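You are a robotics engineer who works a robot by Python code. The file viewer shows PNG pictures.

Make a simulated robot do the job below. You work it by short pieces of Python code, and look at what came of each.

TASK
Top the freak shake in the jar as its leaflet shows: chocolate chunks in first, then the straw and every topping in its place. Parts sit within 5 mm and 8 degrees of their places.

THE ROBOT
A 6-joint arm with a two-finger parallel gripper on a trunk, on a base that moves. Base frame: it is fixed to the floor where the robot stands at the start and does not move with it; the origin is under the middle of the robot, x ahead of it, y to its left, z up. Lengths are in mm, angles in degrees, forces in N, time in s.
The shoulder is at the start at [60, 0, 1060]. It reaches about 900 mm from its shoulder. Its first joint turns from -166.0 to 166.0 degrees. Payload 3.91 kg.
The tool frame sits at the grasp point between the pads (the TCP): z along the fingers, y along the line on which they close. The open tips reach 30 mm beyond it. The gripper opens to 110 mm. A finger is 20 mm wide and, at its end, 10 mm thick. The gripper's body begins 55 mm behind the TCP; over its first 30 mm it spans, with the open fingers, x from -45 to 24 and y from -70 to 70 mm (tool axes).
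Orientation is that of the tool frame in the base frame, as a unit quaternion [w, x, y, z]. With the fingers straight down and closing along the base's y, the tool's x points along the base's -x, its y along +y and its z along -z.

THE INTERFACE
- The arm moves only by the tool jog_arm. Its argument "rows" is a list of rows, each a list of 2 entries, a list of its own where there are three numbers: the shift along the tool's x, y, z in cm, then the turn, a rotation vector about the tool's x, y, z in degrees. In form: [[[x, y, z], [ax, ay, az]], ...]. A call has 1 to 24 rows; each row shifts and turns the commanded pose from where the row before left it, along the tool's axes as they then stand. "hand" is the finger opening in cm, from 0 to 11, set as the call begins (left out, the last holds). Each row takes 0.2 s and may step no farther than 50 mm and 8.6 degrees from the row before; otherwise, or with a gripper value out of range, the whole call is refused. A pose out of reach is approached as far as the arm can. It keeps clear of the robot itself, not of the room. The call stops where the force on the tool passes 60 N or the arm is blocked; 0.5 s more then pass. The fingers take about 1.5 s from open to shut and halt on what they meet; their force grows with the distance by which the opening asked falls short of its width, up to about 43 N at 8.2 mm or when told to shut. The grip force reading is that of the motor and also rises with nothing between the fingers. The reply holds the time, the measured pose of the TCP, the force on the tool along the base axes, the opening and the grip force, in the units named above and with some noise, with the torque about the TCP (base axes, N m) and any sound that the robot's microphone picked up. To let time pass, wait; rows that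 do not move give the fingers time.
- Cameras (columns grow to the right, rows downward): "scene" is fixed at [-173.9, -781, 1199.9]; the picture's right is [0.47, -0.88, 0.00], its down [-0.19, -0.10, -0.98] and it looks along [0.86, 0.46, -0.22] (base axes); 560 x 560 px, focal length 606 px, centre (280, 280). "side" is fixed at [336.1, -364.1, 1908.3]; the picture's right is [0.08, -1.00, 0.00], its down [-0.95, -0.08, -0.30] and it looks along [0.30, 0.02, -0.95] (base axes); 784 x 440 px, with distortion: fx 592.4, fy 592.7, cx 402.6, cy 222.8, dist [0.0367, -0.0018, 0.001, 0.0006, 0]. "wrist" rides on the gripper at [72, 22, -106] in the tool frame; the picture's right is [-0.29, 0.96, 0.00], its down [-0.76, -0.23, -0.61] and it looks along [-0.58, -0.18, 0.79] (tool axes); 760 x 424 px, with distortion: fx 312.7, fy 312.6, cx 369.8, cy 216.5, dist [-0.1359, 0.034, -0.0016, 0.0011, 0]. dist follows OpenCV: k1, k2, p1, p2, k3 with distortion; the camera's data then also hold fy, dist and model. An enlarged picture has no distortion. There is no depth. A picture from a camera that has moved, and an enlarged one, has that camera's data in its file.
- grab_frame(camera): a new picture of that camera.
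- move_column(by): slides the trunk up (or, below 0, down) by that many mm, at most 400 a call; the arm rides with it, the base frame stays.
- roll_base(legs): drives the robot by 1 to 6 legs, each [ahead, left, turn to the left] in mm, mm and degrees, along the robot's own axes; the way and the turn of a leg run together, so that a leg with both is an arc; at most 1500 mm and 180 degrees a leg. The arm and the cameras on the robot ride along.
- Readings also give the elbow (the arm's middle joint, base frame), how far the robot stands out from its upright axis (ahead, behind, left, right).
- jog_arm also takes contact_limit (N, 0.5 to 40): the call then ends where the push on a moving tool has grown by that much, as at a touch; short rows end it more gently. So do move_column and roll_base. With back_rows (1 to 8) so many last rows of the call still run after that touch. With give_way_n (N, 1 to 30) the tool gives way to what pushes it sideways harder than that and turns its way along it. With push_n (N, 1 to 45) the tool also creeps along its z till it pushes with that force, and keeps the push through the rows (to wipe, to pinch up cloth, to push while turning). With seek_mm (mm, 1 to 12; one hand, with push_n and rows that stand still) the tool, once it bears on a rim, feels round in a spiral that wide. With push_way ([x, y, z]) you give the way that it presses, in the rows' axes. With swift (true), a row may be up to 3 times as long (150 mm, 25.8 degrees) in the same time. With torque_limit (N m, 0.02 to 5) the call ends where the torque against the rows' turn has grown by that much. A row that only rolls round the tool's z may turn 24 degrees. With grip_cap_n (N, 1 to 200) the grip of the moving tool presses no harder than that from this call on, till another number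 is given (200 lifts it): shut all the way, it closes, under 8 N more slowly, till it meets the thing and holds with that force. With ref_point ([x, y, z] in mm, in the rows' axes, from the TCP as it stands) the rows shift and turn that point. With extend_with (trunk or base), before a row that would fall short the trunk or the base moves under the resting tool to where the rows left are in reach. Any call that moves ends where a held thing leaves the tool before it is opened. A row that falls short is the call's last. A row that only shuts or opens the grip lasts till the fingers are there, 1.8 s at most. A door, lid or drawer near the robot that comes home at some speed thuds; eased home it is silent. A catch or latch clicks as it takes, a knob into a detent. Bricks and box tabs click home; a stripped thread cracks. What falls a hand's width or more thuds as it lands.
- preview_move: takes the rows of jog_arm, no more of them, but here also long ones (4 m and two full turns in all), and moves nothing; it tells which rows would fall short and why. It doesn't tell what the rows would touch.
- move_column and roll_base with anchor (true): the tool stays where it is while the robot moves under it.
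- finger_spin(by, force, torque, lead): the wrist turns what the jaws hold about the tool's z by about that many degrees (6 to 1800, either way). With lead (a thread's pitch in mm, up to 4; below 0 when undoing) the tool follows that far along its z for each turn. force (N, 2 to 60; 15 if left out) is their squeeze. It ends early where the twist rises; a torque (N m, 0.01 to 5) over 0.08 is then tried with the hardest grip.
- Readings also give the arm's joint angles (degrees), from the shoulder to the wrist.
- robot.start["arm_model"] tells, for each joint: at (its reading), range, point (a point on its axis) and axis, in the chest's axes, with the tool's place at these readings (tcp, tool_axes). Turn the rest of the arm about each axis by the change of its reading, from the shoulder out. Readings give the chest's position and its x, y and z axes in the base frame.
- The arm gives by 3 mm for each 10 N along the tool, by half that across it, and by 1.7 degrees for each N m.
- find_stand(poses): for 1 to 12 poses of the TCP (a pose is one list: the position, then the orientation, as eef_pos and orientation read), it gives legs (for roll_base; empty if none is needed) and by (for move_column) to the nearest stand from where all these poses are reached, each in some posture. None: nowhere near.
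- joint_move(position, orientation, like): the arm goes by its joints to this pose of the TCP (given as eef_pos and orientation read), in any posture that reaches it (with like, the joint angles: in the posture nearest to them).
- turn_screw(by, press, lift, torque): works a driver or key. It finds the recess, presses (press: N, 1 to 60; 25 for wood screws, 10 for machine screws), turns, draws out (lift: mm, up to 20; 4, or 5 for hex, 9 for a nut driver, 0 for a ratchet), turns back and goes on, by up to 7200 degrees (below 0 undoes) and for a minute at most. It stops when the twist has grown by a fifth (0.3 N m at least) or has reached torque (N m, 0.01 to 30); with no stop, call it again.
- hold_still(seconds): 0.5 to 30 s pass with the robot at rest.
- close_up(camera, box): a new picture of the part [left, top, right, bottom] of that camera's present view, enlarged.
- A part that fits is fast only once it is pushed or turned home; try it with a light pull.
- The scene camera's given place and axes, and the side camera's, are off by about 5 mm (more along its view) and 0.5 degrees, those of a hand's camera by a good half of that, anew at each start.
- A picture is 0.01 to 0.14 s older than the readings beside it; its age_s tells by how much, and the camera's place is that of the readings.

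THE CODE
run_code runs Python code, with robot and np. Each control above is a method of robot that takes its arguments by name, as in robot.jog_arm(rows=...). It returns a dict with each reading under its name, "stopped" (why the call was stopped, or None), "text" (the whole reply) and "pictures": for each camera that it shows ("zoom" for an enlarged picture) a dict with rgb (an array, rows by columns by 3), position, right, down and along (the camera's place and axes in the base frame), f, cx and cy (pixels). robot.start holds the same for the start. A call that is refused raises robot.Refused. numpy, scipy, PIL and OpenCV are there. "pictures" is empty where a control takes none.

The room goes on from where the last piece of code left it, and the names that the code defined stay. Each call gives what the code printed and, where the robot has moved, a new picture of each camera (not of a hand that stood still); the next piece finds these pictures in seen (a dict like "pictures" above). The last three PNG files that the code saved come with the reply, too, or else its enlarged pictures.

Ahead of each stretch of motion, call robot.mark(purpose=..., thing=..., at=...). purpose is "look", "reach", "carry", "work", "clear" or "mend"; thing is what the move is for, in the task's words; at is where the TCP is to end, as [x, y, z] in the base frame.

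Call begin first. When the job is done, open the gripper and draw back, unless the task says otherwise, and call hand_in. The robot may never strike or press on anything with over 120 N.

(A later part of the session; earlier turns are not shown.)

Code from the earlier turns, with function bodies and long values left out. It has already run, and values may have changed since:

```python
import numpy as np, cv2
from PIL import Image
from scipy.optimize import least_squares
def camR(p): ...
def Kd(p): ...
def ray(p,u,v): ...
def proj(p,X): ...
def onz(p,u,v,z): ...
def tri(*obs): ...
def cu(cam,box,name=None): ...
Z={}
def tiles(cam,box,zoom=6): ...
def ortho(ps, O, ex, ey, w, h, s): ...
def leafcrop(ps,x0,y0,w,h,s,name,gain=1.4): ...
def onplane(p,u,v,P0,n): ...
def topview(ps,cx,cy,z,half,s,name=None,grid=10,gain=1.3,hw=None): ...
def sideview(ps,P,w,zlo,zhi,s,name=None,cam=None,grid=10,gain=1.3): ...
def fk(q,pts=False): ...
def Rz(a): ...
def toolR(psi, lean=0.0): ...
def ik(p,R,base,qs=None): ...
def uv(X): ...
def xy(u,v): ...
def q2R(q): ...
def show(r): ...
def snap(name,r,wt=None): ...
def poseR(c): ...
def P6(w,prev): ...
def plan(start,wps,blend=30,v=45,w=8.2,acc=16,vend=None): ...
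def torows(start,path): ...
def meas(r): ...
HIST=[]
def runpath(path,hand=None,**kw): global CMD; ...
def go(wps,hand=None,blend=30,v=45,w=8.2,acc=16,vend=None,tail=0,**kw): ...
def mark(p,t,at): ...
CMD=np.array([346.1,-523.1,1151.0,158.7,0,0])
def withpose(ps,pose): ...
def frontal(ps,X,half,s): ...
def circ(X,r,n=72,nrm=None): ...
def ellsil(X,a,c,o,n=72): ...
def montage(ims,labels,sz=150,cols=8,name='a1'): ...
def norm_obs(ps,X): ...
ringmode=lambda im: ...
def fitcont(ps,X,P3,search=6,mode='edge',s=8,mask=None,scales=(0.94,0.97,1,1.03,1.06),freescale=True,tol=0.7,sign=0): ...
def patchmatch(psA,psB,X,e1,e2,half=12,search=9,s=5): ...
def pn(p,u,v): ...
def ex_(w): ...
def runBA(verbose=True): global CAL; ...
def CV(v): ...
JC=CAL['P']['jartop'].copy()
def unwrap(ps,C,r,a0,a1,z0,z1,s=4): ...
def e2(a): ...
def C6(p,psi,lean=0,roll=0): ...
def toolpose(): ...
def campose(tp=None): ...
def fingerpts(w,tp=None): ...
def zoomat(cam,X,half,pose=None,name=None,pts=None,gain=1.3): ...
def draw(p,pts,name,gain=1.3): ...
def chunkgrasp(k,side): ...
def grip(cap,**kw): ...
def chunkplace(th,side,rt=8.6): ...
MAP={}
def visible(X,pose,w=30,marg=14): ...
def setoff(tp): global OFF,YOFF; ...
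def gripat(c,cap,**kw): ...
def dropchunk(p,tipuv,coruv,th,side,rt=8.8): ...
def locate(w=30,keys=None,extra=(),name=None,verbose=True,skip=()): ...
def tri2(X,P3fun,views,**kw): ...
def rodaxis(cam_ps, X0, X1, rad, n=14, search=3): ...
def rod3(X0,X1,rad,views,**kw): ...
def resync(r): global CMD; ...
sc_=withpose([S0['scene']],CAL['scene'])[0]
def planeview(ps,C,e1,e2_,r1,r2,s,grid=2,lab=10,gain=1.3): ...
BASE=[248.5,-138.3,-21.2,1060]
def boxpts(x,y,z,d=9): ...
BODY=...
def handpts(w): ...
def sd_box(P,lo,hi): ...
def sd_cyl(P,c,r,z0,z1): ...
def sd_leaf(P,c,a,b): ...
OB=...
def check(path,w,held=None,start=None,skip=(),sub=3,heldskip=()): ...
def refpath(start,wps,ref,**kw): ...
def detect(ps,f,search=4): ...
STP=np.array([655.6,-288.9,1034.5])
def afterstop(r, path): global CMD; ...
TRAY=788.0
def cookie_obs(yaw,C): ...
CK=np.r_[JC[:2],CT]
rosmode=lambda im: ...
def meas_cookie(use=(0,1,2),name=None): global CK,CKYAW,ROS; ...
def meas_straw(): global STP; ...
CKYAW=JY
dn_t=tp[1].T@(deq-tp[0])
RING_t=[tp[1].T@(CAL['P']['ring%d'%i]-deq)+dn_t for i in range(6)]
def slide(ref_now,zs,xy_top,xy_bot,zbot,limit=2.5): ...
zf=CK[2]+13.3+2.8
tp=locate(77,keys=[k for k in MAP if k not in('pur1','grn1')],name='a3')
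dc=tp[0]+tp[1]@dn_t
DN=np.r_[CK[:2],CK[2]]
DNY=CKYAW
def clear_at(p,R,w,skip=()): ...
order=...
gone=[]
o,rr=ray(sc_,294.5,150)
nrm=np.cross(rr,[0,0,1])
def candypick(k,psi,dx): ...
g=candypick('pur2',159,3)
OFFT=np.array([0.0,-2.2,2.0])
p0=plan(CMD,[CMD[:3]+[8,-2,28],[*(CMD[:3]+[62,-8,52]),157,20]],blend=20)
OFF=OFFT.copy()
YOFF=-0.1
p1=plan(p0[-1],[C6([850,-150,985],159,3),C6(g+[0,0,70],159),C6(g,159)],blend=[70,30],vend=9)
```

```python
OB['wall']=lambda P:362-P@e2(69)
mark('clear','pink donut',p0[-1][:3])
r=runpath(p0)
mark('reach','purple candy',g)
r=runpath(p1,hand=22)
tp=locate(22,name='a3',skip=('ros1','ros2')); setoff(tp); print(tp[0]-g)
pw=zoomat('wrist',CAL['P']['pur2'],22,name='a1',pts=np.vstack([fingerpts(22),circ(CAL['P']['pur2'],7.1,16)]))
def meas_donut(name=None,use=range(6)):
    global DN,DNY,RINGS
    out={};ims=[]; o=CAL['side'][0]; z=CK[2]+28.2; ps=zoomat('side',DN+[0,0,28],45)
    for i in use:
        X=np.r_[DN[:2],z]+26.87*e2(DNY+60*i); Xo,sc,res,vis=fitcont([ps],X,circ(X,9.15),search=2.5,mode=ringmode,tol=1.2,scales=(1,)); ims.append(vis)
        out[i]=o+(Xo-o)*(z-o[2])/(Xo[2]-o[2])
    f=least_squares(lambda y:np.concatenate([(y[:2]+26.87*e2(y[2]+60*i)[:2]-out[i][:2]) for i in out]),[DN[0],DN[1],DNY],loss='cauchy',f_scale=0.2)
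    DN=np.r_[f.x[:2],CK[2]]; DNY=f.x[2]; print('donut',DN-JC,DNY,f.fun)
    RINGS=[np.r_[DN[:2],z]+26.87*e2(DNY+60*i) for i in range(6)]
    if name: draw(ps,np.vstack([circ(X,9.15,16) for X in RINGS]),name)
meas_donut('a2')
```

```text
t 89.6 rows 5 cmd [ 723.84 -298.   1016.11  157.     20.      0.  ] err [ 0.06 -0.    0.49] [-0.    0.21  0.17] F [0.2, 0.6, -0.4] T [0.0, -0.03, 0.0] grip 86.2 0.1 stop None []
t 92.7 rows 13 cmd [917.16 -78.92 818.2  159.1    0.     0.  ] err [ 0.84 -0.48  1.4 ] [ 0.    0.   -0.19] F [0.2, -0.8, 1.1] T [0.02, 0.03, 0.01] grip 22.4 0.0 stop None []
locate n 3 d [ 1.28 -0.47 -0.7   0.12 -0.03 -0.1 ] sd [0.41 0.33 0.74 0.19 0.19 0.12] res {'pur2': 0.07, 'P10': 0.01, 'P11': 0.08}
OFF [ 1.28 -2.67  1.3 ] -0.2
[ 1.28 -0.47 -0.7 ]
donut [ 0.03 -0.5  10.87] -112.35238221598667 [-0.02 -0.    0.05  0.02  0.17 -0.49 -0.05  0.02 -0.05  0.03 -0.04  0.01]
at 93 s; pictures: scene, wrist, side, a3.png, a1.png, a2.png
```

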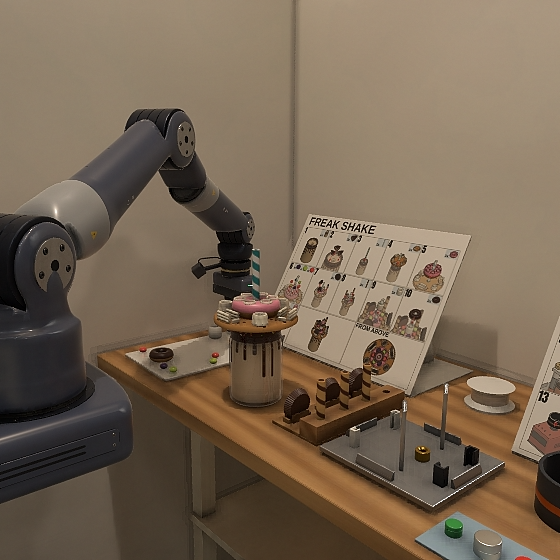

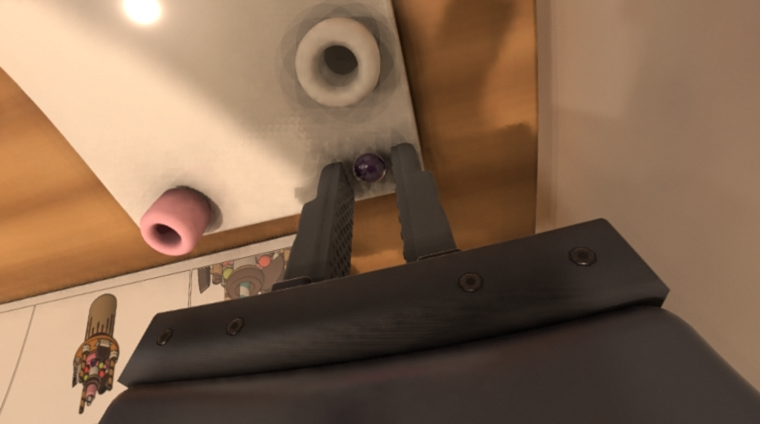

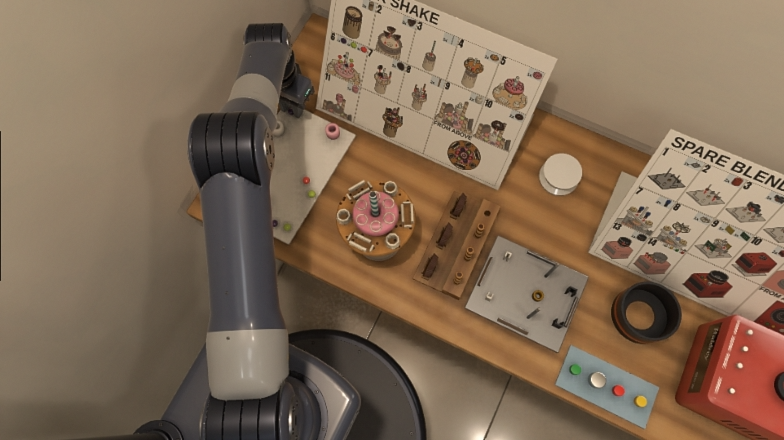

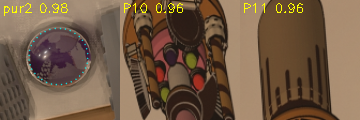

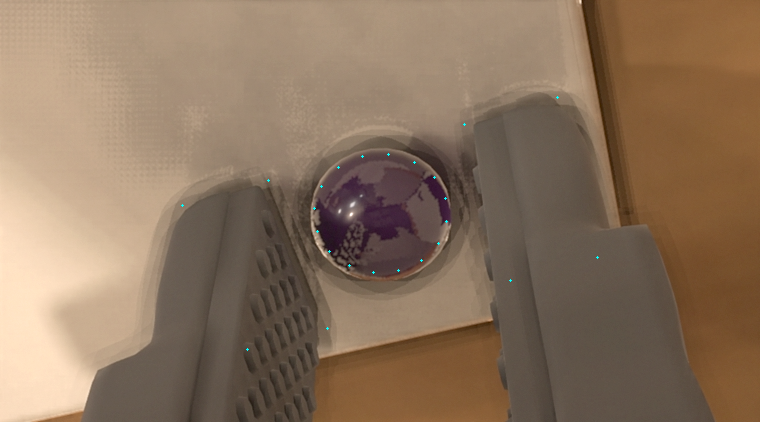

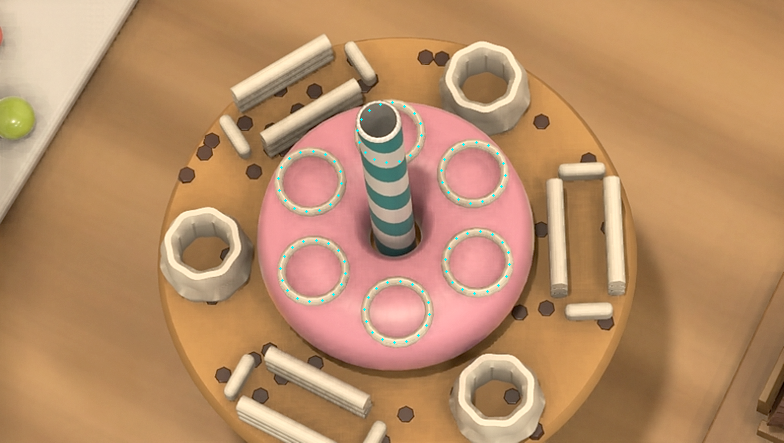

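```python
Z['wm2']=zoomat('wrist',[868.7,-60,812],25); Z['pm2']=zoomat('wrist',[866,-175,808],25)
for i in range(6): MAP['dr%d'%i]=('ring',RINGS[i])
MAP['ros0']=('rosette',ROS[0])
OFFJ=np.array([0.3,-1.5,1.5])
def seg_blocked(o,X,c,r,z0,z1):
    P=o+(X-o)*np.linspace(0,0.97,120)[:,None]; return sd_cyl(P,c,r,z0,z1).min()<0
_visible=visible
BLOCK=[]
def visible(X,pose,w=30,marg=14):
    if not _visible(X,pose,w,marg): return False
    X=np.array(X); o=pose[0]
    bl=[(JC,15,CK[2]+30 if X[2]>940 else 900,1036)]+BLOCK
    if X[2]<915 or np.linalg.norm((X-JC)[:2])>80: bl+=[(JC,80,912,945),(JC,55,783,915)]
    return not any(seg_blocked(o,X,*b) for b in bl)
def candy_carry(k,ring,psi,via=None,name='purple candy'):
    global OFF,YOFF,CT_
    tp=toolpose(); ct=tp[1].T@(CAL['P'][k]-tp[0]); ct[1]=0; CT_=ct
    MAP.pop(k); OB.pop(k)
    r=grip(8)
    if not(12<r['grip_width']<16.5 and r['grasp_force']>3): print('NO GRIP'); return None
    t=RINGS[ring]-ct[0]*e2(psi); t[2]=CK[2]+29.4+31.1
    p0=CMD.copy(); OFF=OFFJ.copy()
    d=(t-tp[0]); d[2]=0; d/=np.linalg.norm(d)
    wps=[[p0[0]+6*d[0],p0[1]+6*d[1],1020,p0[3]+(psi-p0[3])*0.3]]+([C6([*via,1020],psi)] if via is not None else [])+[C6([t[0],t[1],1020],psi),C6(t,psi)]
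    path=plan(CMD,wps,blend=[75]+([40] if via is not None else [])+[22],vend=7)
    check(path,15,skip=('tray',))
    mark('carry',name,t)
    r=runpath(path)
    tp=locate(15,name='a3',skip=('dr%d'%ring,)); setoff(tp); err=tp[0]+tp[1]@ct-RINGS[ring]; print('candy-ring',err,'tips over ring',tp[0][2]-30-CK[2]-29.4)
    return err
err=candy_carry('pur2',2,DNY+300)
pw=zoomat('wrist',RINGS[2],22,name='a1',pts=circ(RINGS[2],9.15,24))
pc=zoomat('scene',RINGS[2],40,name='a2')
```

```text
t 93.4 rows 1 cmd [917.16 -78.92 818.2  159.1    0.     0.  ] err [ 0.74 -0.78  1.5 ] [-0.05  0.36 -0.19] F [0.1, 0.3, 1.8] T [0.01, 0.0, -0.01] grip 14.2 5.0 stop None [('mean force', [-0.19, -0.32, 0.33])]
rows 16 joint margin 37 max step [4. 6. 0. 9. 0. 5. 7.] {('hand', 'straw'): (6.7, 15), ('hand', 'cookie'): (14.5, 15), ('hand', 'wm'): (29.3, 1), ('hand', 'donut'): (1.1, 15)}
t 97.0 rows 16 cmd [ 685.59 -283.32  984.59  187.84    0.      0.  ] err [ 0.51 -0.18  1.01] [0.09 0.35 0.07] F [-0.5, 0.4, -0.1] T [0.0, -0.01, -0.03] grip 14.2 4.8 stop None []
locate n 13 d [ 0.14 -0.41 -0.01  0.2   0.44  0.29] sd [0.12 0.13 0.14 0.03 0.05 0.03] res {'red1': 0.08, 'pur1': 0.11, 'grn1': 0.07, 'red2': 0.02, 'w2': 0.05, 'w3': 0.04, 'P12': 0.02, 'P13': 0.05, 'ros1': 0.03, 'dr0': 0.02, 'dr3': 0.23, 'dr4': 0.08, 'dr5': 0.02}
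OFF [ 0.44 -1.91  1.49] 0.09
candy-ring [-0.06 -0.35  6.22] tips over ring 1.0872965616274328
at 97 s; pictures: scene, wrist, side, a3.png, a1.png, a2.png
```

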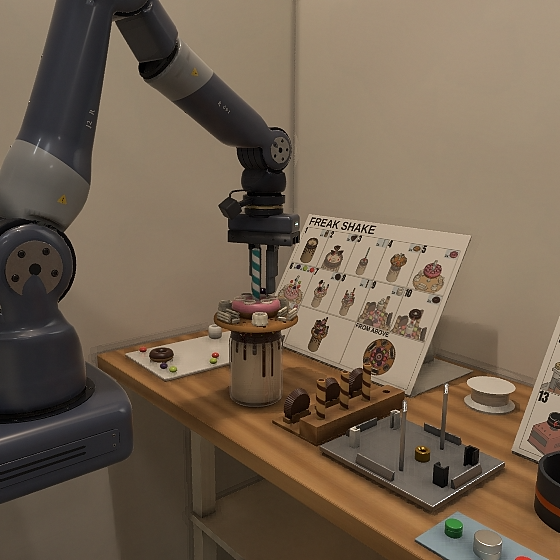

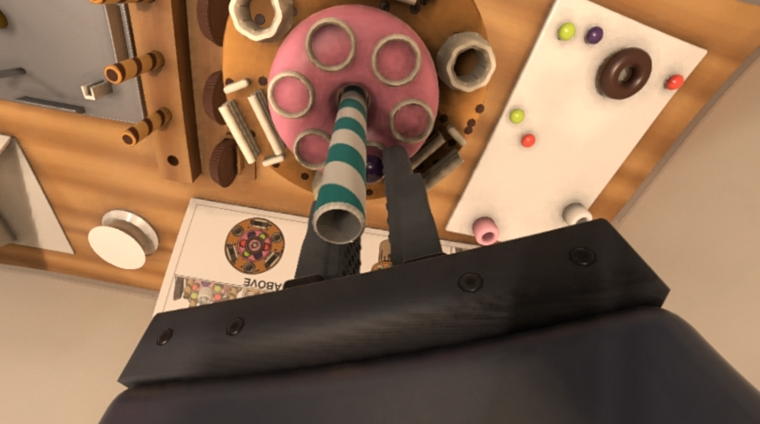

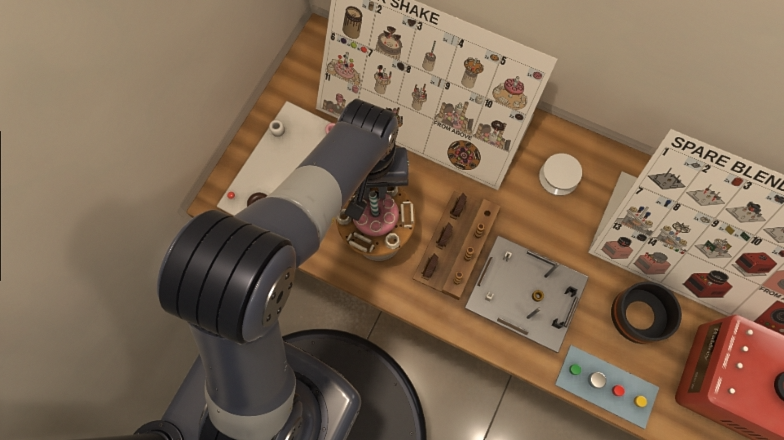

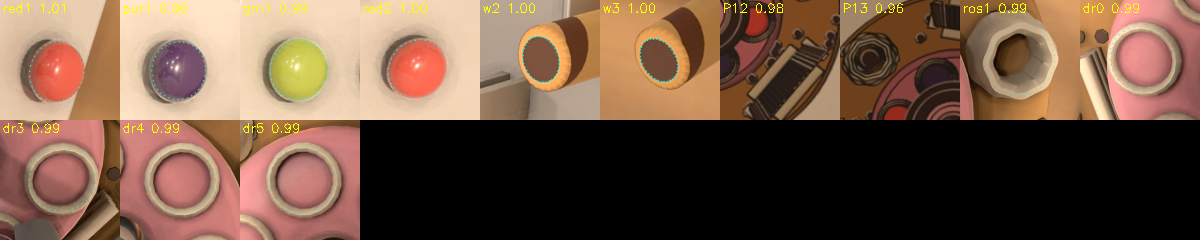

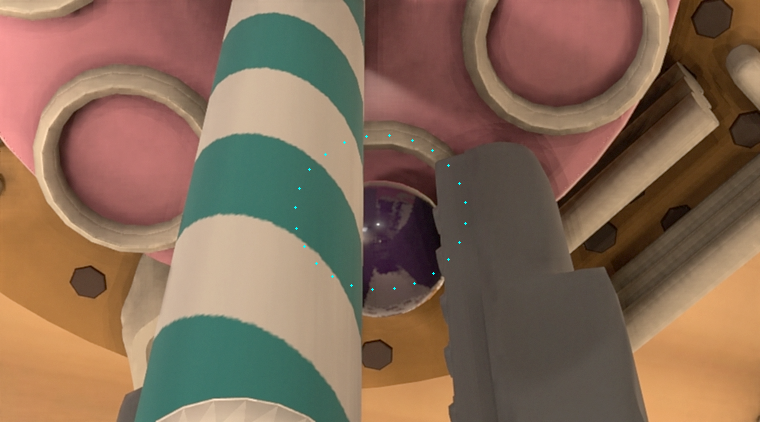

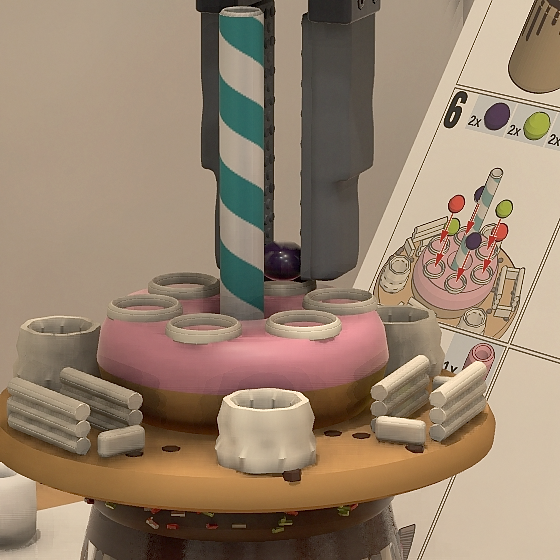

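```python
def candy_release(ring,name):
    mark('clear',name,CMD[:3]+[0,0,35])
    r=runpath([CMD.copy()],hand=19)
    MAP.pop('dr%d'%ring,None); X=RINGS[ring]+[0,0,3]
    OB['c%d'%ring]=lambda P:np.linalg.norm((P-X)/[1,1,0.74],axis=1)-7.5
    return zoomat('wrist',RINGS[ring],22,name='a2',pts=circ(X,7.5,16))
def candy_reach(k,psi,dx,name,via=None,w=22):
    global OFF,YOFF
    g=candypick(k,psi,dx); p0=CMD.copy(); OFF=OFFT.copy(); YOFF=0
    d=g-p0[:3]; d[2]=0; d/=np.linalg.norm(d)
    wps=[[p0[0],p0[1],1020]]+([C6([*via,1020],p0[3])] if via is not None else [])+[C6([g[0]-6*d[0],g[1]-6*d[1],1015],psi+(p0[3]-psi)*0.15),C6(g+[0,0,50],psi),C6(g,psi)]
    path=plan(CMD,wps,blend=[20]+([40] if via is not None else [])+[70,20],vend=9)
    check(path,w,skip=(k,))
    mark('reach',name,g)
    r=runpath(path,hand=w)
    tp=locate(w,name='a3'); setoff(tp); e=tp[1].T@(CAL['P'][k]-tp[0]); print('candy in tool',e)
    zoomat('wrist',CAL['P'][k],22,name='a1',pts=np.vstack([fingerpts(w),circ(CAL['P'][k],7.5,16)]))
    return e
OFFT=np.array([0.5,-2.5,1.3])
candy_release(2,'purple candy')
e=candy_reach('grn1',150,-5,'green candy')
```

```text
t 97.5 rows 1 cmd [ 685.59 -283.32  984.59  187.84    0.      0.  ] err [ 0.61 -0.28  1.21] [0.34 0.02 0.18] F [1.0, 0.4, 0.8] T [-0.01, -0.01, -0.02] grip 19.5 0.0 stop None [('mean force', [0.19, -0.13, 0.42])]
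rows 12 joint margin 43 max step [ 7.  6.  0.  3.  0.  8. 15.] {('hand', 'straw'): (10.6, 0), ('hand', 'tray'): (2.2, 11), ('hand', 'cookie'): (18.4, 0), ('hand', 'cd'): (26.4, 11), ('hand', 'pur1'): (-2.5, 11), ('hand', 'donut'): (5.0, 0), ('hand', 'c2'): (3.4, 0)}
t 100.2 rows 12 cmd [ 657.38 -101.74  818.9   150.      0.      0.  ] err [ 0.12 -0.66  8.2 ] [ 0.69 -0.07 -0.27] F [-2.2, -1.8, 17.0] T [0.31, -0.07, -0.02] grip 21.8 0.1 stop None []
locate n 3 d [ 0.63 -0.53  5.46  0.45 -0.13  0.26] sd [0.37 0.27 0.42 0.08 0.22 0.05] res {'red1': 0.57, 'grn1': 0.38, 'bush': 0.1}
OFF [ 1.13 -3.03  6.76] 0.26
candy in tool [-4.25 -0.13 32.32]
at 100 s; pictures: scene, wrist, side, a2.png, a3.png, a1.png
```

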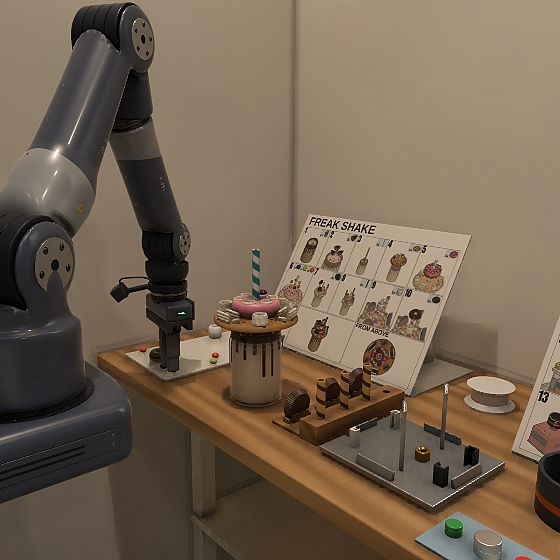

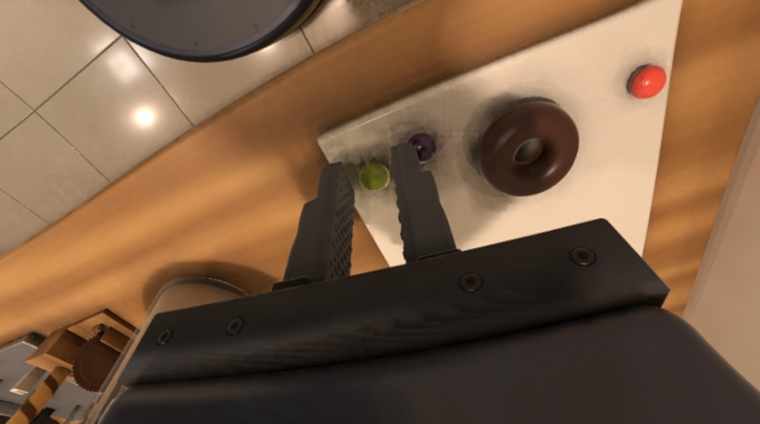

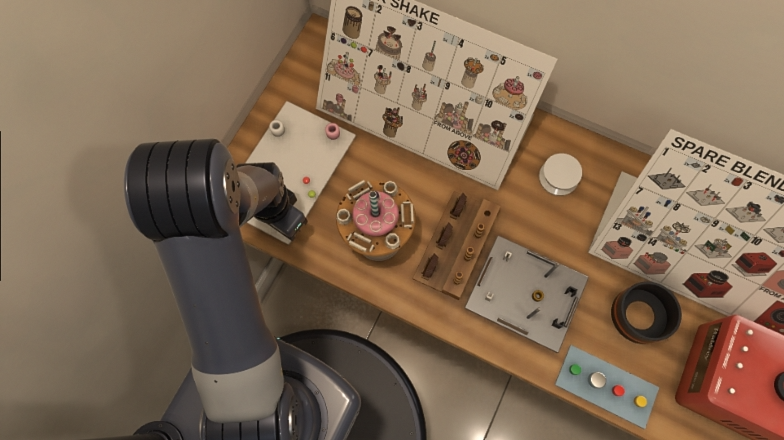

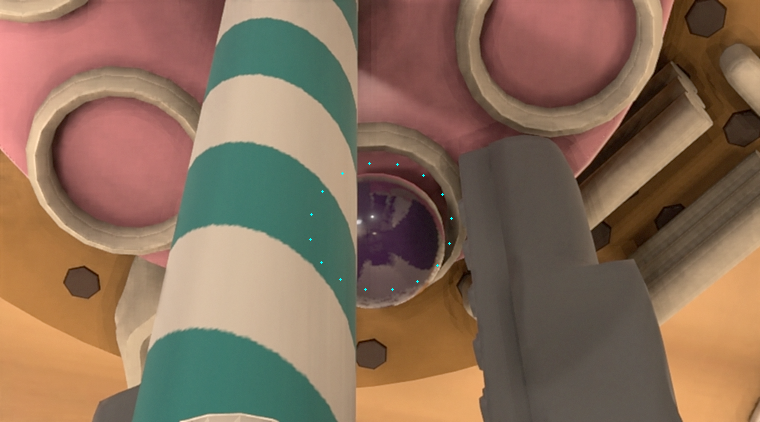

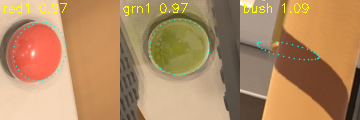

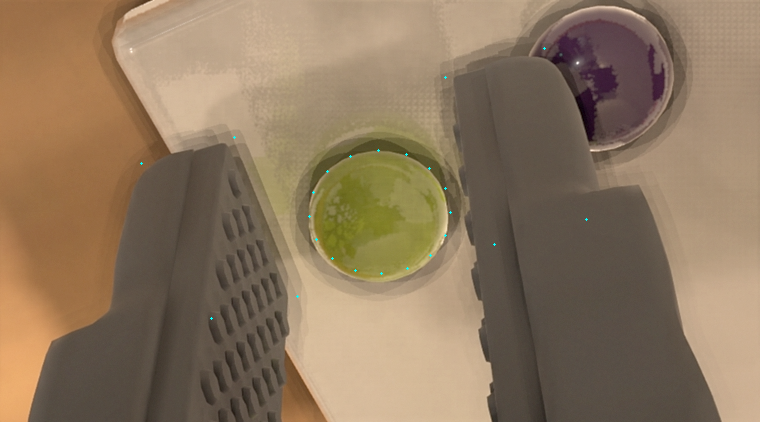

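```python
def check(path,w,held=None,start=None,skip=(),sub=3,heldskip=(),need=0.9):
    H=np.vstack([BODY,handpts(w)]); prev=np.array(CMD if start is None else start); best={}; qs=None; mm=999; q_=[]
    for i,c in enumerate(path):
        for f in np.arange(1,sub+1)/sub:
            cc=prev+(c-prev)*f; R=Rz(YOFF)@poseR(cc); p=cc[:3]+OFF
            for nm,PP in (('hand',H),('held',held)):
                if PP is None: continue
                W=PP@R.T+p
                for k,fn in OB.items():
                    if k in skip or (nm=='held' and k in heldskip): continue
                    dmin=fn(W).min()
                    if dmin<best.get((nm,k),(999,))[0]: best[(nm,k)]=(round(float(dmin),1),i)
        qs,e,m=ik(c[:3],poseR(c),BASE,qs); mm=min(mm,m if e<0.5 else -99); q_.append(qs); prev=c
    print('rows',len(path),'joint margin',round(mm),{k:v for k,v in best.items() if v[0]<20})
    assert mm>1 and min(v[0] for v in best.values())>=need, 'path not clear'
OFF=OFFT.copy(); YOFF=0.2
g=candypick('grn1',124,5); print(clear_at(g,toolR(124),22,('grn1','tray')))
mark('mend','green candy',g)
r=go([[CMD[0],CMD[1],840],C6(g+[0,0,22],124)],blend=5,acc=10)
pw=zoomat('wrist',(CAL['P']['grn1']+CAL['P']['pur1'])/2,30)
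tp=locate(22,keys=['red1','red2','grn2','grn1'],name='a3'); setoff(tp)
pw=zoomat('wrist',(CAL['P']['grn1']+CAL['P']['pur1'])/2,30,name='a1',pts=np.vstack([circ(CAL['P'][k],7.5,16) for k in('grn1','pur1')]))
pc=zoomat('scene',CAL['P']['grn1'],40,name='a2',pts=np.vstack([ellsil(CAL['P'][k],7.5,5.4,CAL['scene'][0],16) for k in('grn1','pur1')]))
```

```text
('pur1', 6.5)
t 102.0 rows 8 cmd [ 664.51 -108.39  840.9   123.8     0.      0.  ] err [-0.01  0.09  1.  ] [-0.1   0.05 -0.16] F [0.7, 0.4, 0.2] T [0.01, -0.03, -0.02] grip 22.3 0.2 stop None []
locate n 2 d [-0.39  0.5   0.27 -0.01 -0.06 -0.27] sd [0.32 0.43 0.68 0.2  0.19 0.2 ] res {'grn1': 0.12, 'red2': 0.12}
OFF [ 0.11 -2.    1.57] -0.07
at 102 s; pictures: scene, wrist, side, a3.png, a1.png, a2.png
```

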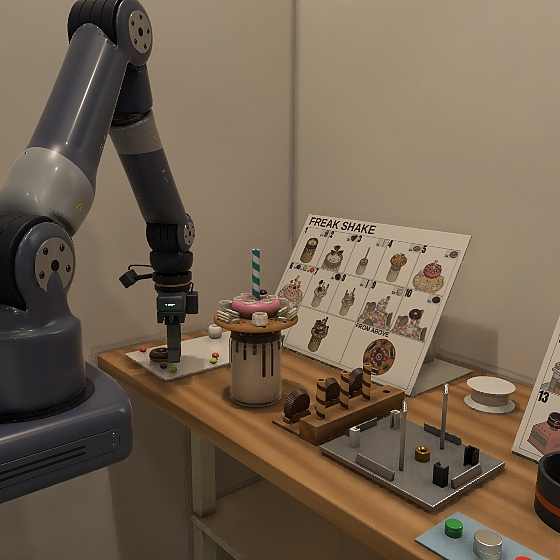

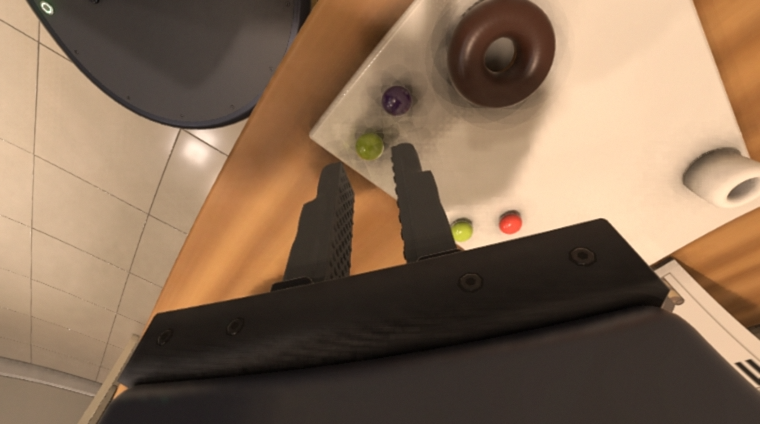

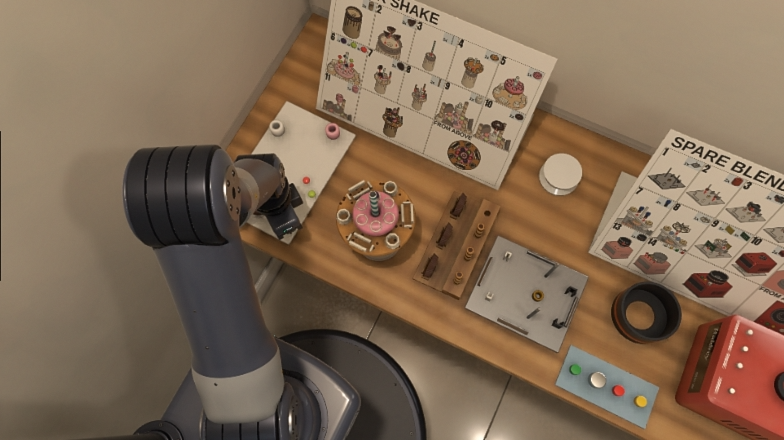

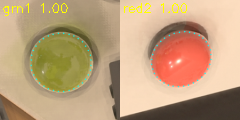

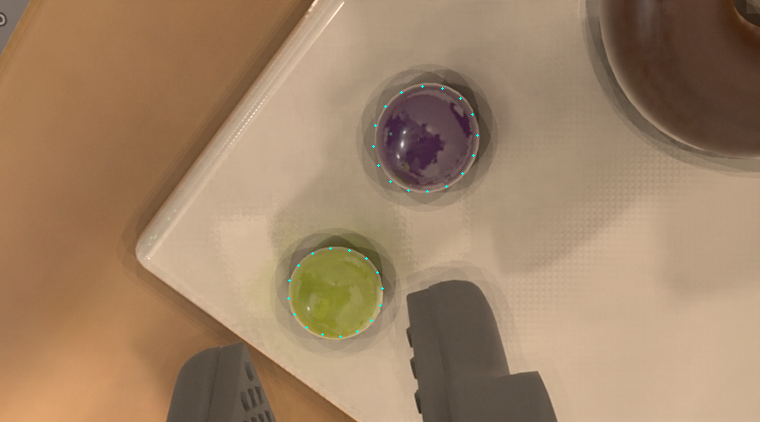

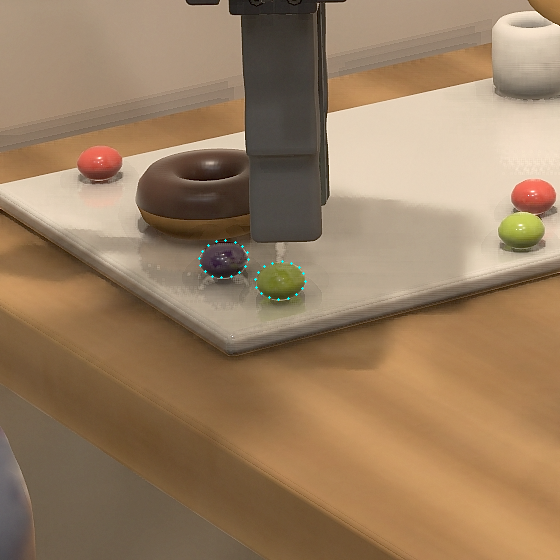

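```python
path=plan(CMD,[C6(g,124)],acc=8); check(path,22,skip=('grn1',))
mark('reach','green candy',g)
r=runpath(path)
tp=locate(22,keys=['red1','red2','grn2','grn1','pur1']); setoff(tp); e=tp[1].T@(CAL['P']['grn1']-tp[0]); print(e)
assert abs(e[1])<2 and 25<e[2]<28 and abs(r['force'][2])<3
def candy_carry(k,ring,psi,via=None,name='purple candy'):
    global OFF,YOFF,CT_
    tp=toolpose(); ct=tp[1].T@(CAL['P'][k]-tp[0]); ct[1]=0; CT_=ct
    t=RINGS[ring]-ct[0]*e2(psi); t[2]=CK[2]+29.4+31.2
    p0=CMD.copy(); off0=OFF.copy(); OFF=OFFJ.copy()
    d=(t-tp[0]); d[2]=0; d/=np.linalg.norm(d)
    wps=[[p0[0]+6*d[0],p0[1]+6*d[1],1020,p0[3]+(psi-p0[3])*0.3]]+([C6([*via,1020],psi)] if via is not None else [])+[C6([t[0],t[1],1020],psi),C6(t,psi)]
    path=plan(CMD,wps,blend=[75]+([40] if via is not None else [])+[22],vend=7)
    try: check(path,15,skip=('tray',k)); check(path[-1:],19.5,start=path[-1])
    except AssertionError: OFF=off0; raise
    MAP.pop(k); OB.pop(k)
    r=grip(8)
    assert 12<r['grip_width']<16.5 and r['grasp_force']>3, 'no grip'
    mark('carry',name,t)
    r=runpath(path)
    tp=locate(15,name='a3',skip=('dr%d'%ring,)); setoff(tp); err=tp[0]+tp[1]@ct-RINGS[ring]; print('candy-ring',err,'tips over ring',tp[0][2]-30-CK[2]-29.4)
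    zoomat('wrist',RINGS[ring],22,name='a1',pts=circ(RINGS[ring],9.15,24)); zoomat('scene',RINGS[ring],40,name='a2')
    return err
err=candy_carry('grn1',1,DNY+240,via=[712,-285],name='green candy')
```

```text
rows 3 joint margin 44 {('hand', 'tray'): (2.2, 2), ('hand', 'pur1'): (6.3, 1)}
t 103.0 rows 3 cmd [ 664.9  -108.89  818.63  124.07    0.      0.  ] err [ 0.6  -0.21  2.07] [-0.15  0.21 -0.28] F [-0.1, -1.0, 0.1] T [-0.01, 0.02, -0.02] grip 22.3 0.1 stop None []
locate n 2 d [ 0.21 -0.13 -1.1   0.01 -0.01 -0.03] sd [0.3  0.53 1.22 0.2  0.2  0.28] res {'pur1': 0.16, 'grn1': 0.18}
OFF [ 0.32 -2.13  0.47] -0.1
[ 5.22 -0.11 25.77]
rows 14 joint margin 44 {('hand', 'straw'): (7.2, 13), ('hand', 'cookie'): (14.6, 13), ('hand', 'pur1'): (6.4, 0), ('hand', 'donut'): (1.2, 13), ('hand', 'c2'): (2.9, 13)}
rows 1 joint margin 55 {('hand', 'straw'): (7.2, 0), ('hand', 'cookie'): (14.6, 0), ('hand', 'donut'): (1.2, 0), ('hand', 'c2'): (1.9, 0)}
t 104.1 rows 1 cmd [ 664.9  -108.89  818.63  124.07    0.      0.  ] err [-1.2  -0.71  1.07] [-0.05  0.15 -0.02] F [0.2, 0.7, -0.4] T [-0.02, 0.0, -0.05] grip 13.9 11.2 stop None [('mean force', [-0.17, 0.01, 0.08])]
t 107.2 rows 14 cmd [ 674.24 -312.89  984.69  127.75    0.      0.  ] err [-0.64 -2.31  1.51] [ 0.1  -0.05 -0.11] F [0.2, -0.1, -0.3] T [-0.02, 0.06, -0.07] grip 13.9 10.6 stop None []
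locate n 12 d [ 0.07 -0.69 -0.1   0.1  -0.07 -0.04] sd [0.15 0.13 0.18 0.05 0.05 0.03] res {'w1': 0.09, 'w2': 0.06, 'P5': 0.09, 'P9': 0.07, 'P10': 0.01, 'P11': 0.06, 'P17': 0.02, 'bush': 0.06, 'ros2': 0.24, 'dr3': 0.15, 'dr4': 0.02, 'dr5': 0.05}
OFF [ 0.37 -2.19  1.4 ] -0.14
candy-ring [ 0.1  -0.64  6.53] tips over ring 1.098781622806861
at 107 s; pictures: scene, wrist, side, a3.png, a1.png, a2.png
```

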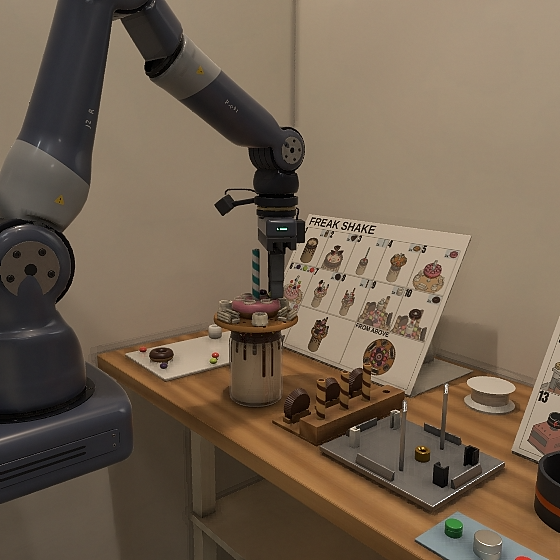

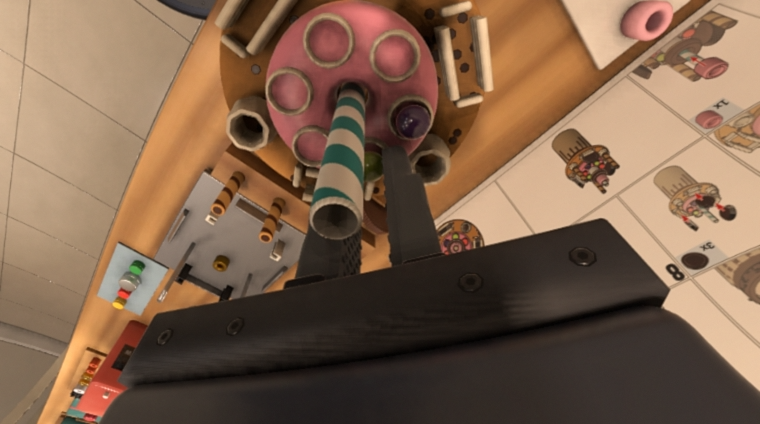

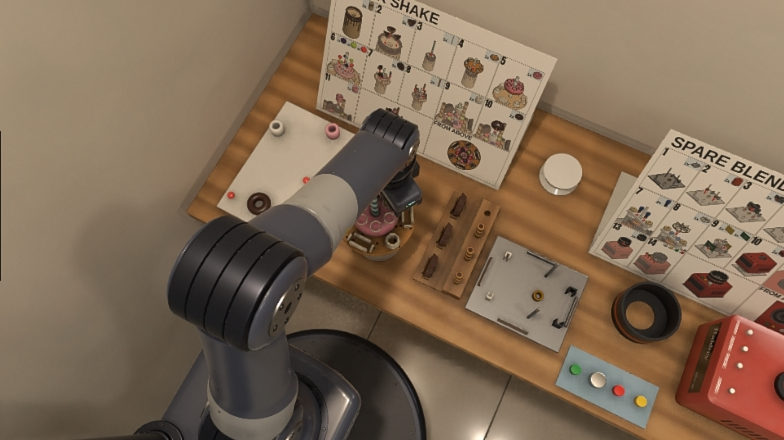

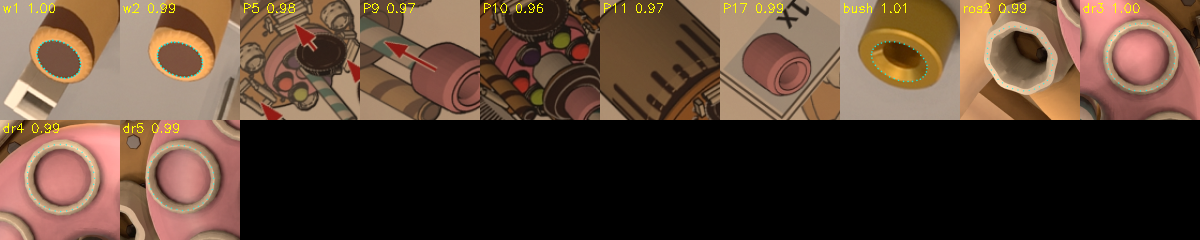

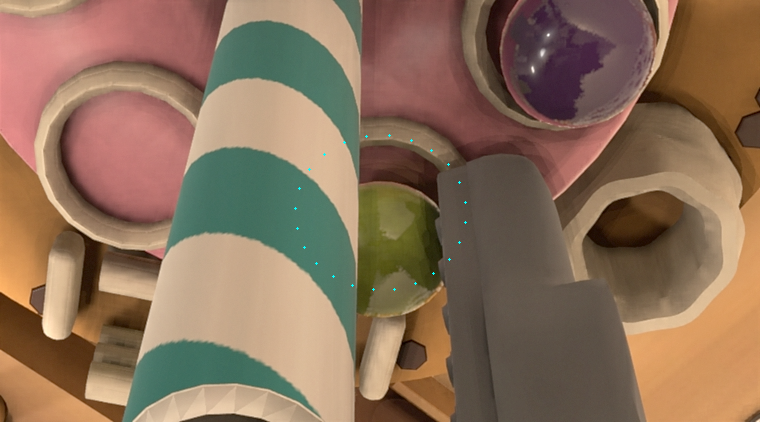

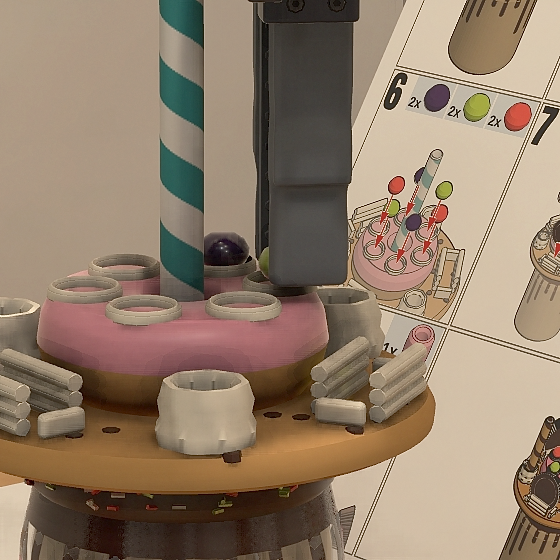

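```python
OFFT=np.array([0.4,-2.3,1.2]); OFFJ=np.array([0.35,-1.9,1.45])
candy_release(1,'green candy')
e=candy_reach('grn2',120,-5,'green candy',via=[712,-290])
```

```text
t 107.8 rows 1 cmd [ 674.24 -312.89  984.69  127.75    0.      0.  ] err [ 0.86 -0.81  1.81] [ 0.15  0.05 -0.11] F [0.3, -0.5, 0.2] T [0.01, 0.04, -0.02] grip 19.2 0.1 stop None [('mean force', [0.03, -0.32, 0.07])]
rows 12 joint margin 51 {('hand', 'straw'): (11.1, 0), ('hand', 'tray'): (2.2, 11), ('hand', 'cookie'): (13.2, 8), ('hand', 'red2'): (3.7, 11), ('hand', 'donut'): (5.1, 0), ('hand', 'c2'): (3.2, 0), ('hand', 'c1'): (4.0, 0)}
t 110.6 rows 12 cmd [ 732.21 -139.56  819.    120.      0.      0.  ] err [ 0.49 -0.54  0.7 ] [-0.11 -0.2  -0.1 ] F [0.2, 0.7, 0.9] T [0.02, -0.02, -0.02] grip 22.2 0.1 stop None []
locate n 1 d [ 0.25 -0.11  0.1  -0.   -0.    0.  ] sd [0.33 0.79 1.29 0.2  0.2  0.3 ] res {'grn2': 0.01}
OFF [ 0.65 -2.41  1.3 ] 0.0
candy in tool [-4.78 -0.16 26.81]
at 111 s; pictures: scene, wrist, side, a2.png, a3.png, a1.png
```

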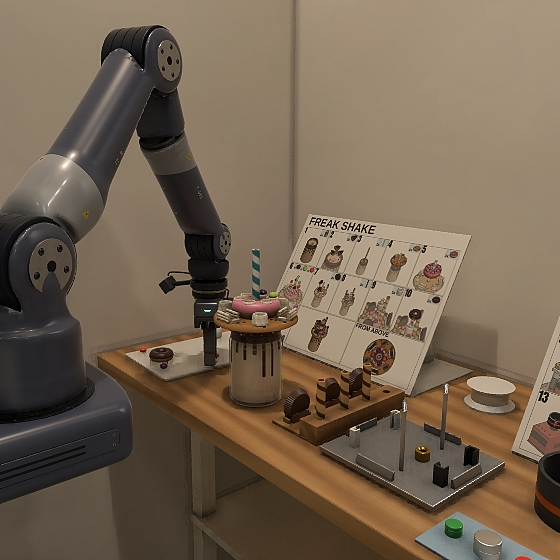

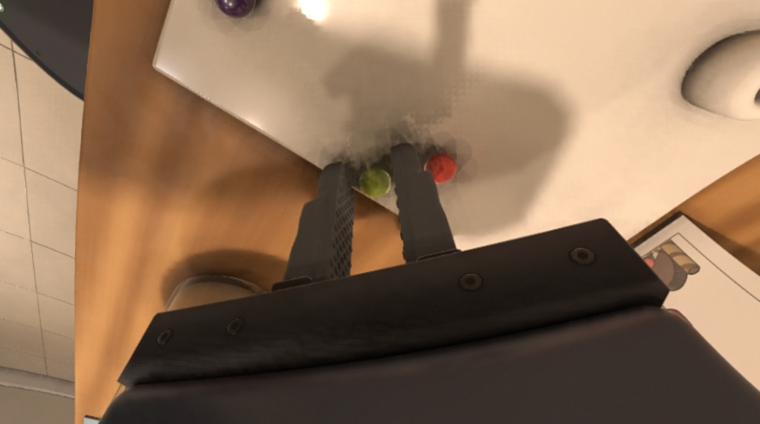

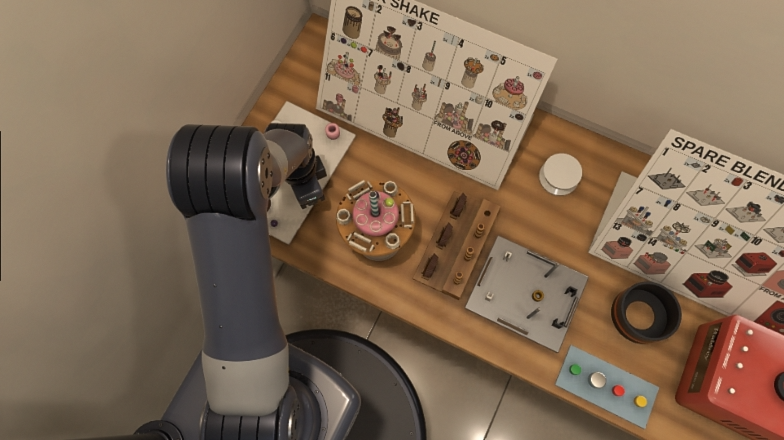

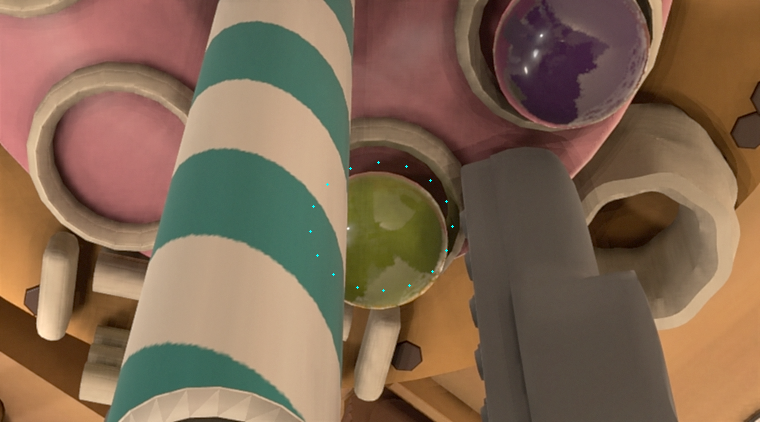

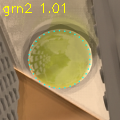

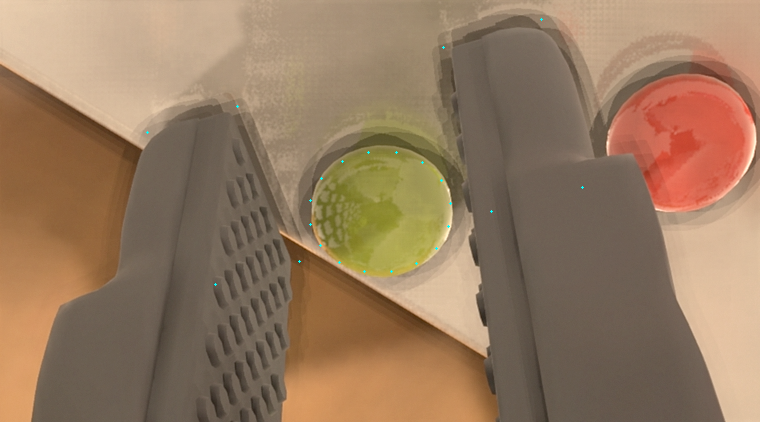

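```python
err=candy_carry('grn2',4,DNY+240,name='green candy')
```

```text
rows 12 joint margin 45 {('hand', 'straw'): (6.7, 11), ('hand', 'cookie'): (12.5, 1), ('hand', 'red2'): (7.1, 0), ('hand', 'donut'): (1.2, 11)}
rows 1 joint margin 45 {('hand', 'straw'): (6.7, 0), ('hand', 'cookie'): (14.6, 0), ('hand', 'donut'): (1.2, 0)}
t 111.6 rows 1 cmd [ 732.21 -139.56  819.    120.      0.      0.  ] err [ 0.99 -1.44  2.7 ] [-0.1   0.06 -0.1 ] F [-0.1, 0.9, 0.5] T [0.02, -0.02, -0.03] grip 14.1 5.4 stop None [('mean force', [-0.09, 0.11, 0.2])]
t 114.5 rows 12 cmd [ 635.26 -262.02  984.74  127.65    0.      0.  ] err [ 0.44 -0.98  0.86] [-0.21  0.1  -0.11] F [0.2, 0.7, 0.1] T [-0.02, 0.0, -0.01] grip 14.1 4.9 stop None []
locate n 5 d [-0.2   0.4   0.1  -0.17  0.02 -0.07] sd [0.24 0.27 0.33 0.09 0.07 0.05] res {'w1': 0.09, 'P9': 0.02, 'P11': 0.07, 'P17': 0.1, 'ros1': 0.13}
OFF [ 0.15 -1.5   1.55] -0.07
candy-ring [-0.21  0.31  5.7 ] tips over ring 1.2957876342098658
at 114 s; pictures: scene, wrist, side, a3.png, a1.png, a2.png
```

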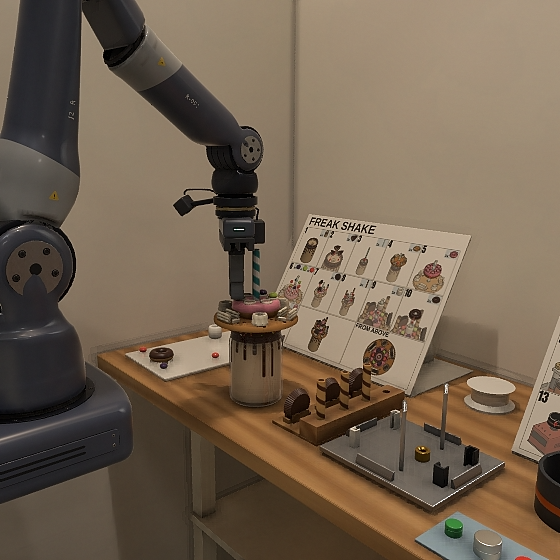

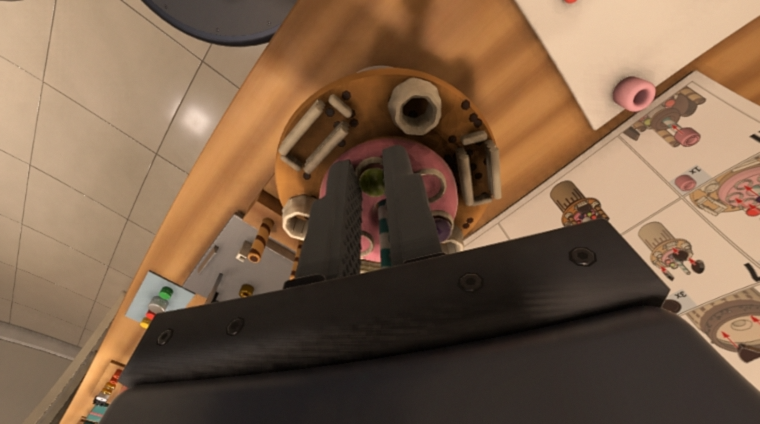

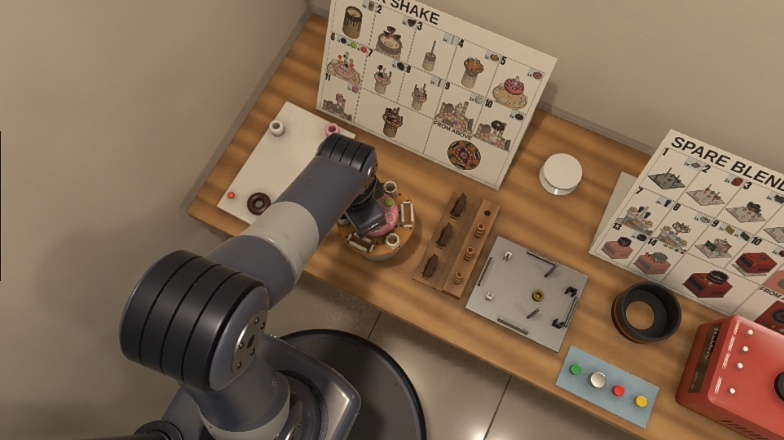

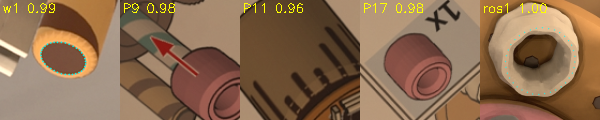

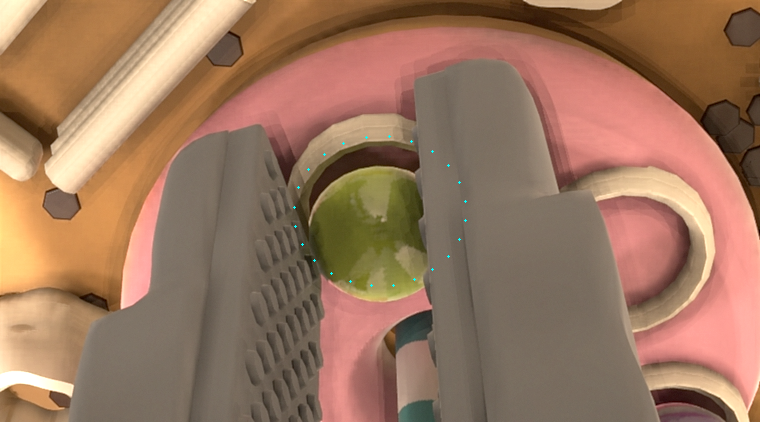

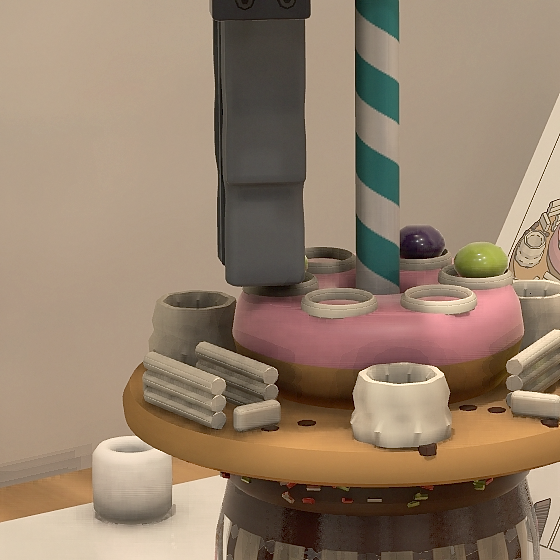

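```python
candy_release(4,'green candy')
e=candy_reach('pur1',165,-5,'purple candy')
assert abs(e[1])<2 and 25<e[2]<28 and abs(e[0]+5)<1.5 and abs(HIST[-1][1]['force'][2])<3
Image.open('a2.png').save('b2.png')
```

```text
t 115.0 rows 1 cmd [ 635.26 -262.02  984.74  127.65    0.      0.  ] err [ 0.34 -0.98  0.76] [-0.21  0.1  -0.11] F [-0.6, 0.4, -0.4] T [0.02, -0.03, 0.01] grip 19.0 0.0 stop None [('mean force', [0.12, 0.06, -0.21])]
rows 12 joint margin 45 {('hand', 'straw'): (10.6, 0), ('hand', 'tray'): (2.2, 11), ('hand', 'cookie'): (18.5, 0), ('hand', 'cd'): (7.5, 11), ('hand', 'donut'): (5.1, 0), ('hand', 'c4'): (4.2, 0)}
t 117.8 rows 12 cmd [662.59 -76.7  819.   165.     0.     0.  ] err [-0.29  0.2   3.1 ] [-0.21  0.14  0.18] F [-1.0, 0.1, 0.3] T [0.01, 0.01, -0.01] grip 22.2 0.1 stop None []
locate n 2 d [ 0.04  0.53  1.42 -0.01  0.01  0.28] sd [0.41 0.29 0.55 0.19 0.2  0.22] res {'red1': 0.11, 'pur1': 0.1}
OFF [ 0.44 -1.77  2.62] 0.28
candy in tool [-5.09 -0.54 28.05]
Traceback (most recent call last):
  File "code65", line 4, in <module>
    assert abs(e[1])<2 and 25<e[2]<28 and abs(e[0]+5)<1.5 and abs(HIST[-1][1]['force'][2])<3
           ^^^^^^^^^^^^^^^^^^^^^^^^^^^^^^^^^^^^^^^^^^^^^^^^^^^^^^^^^^^^^^^^^^^^^^^^^^^^^^^^^
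AssertionError
at 118 s; pictures: scene, wrist, side, a2.png, a3.png, a1.png
```

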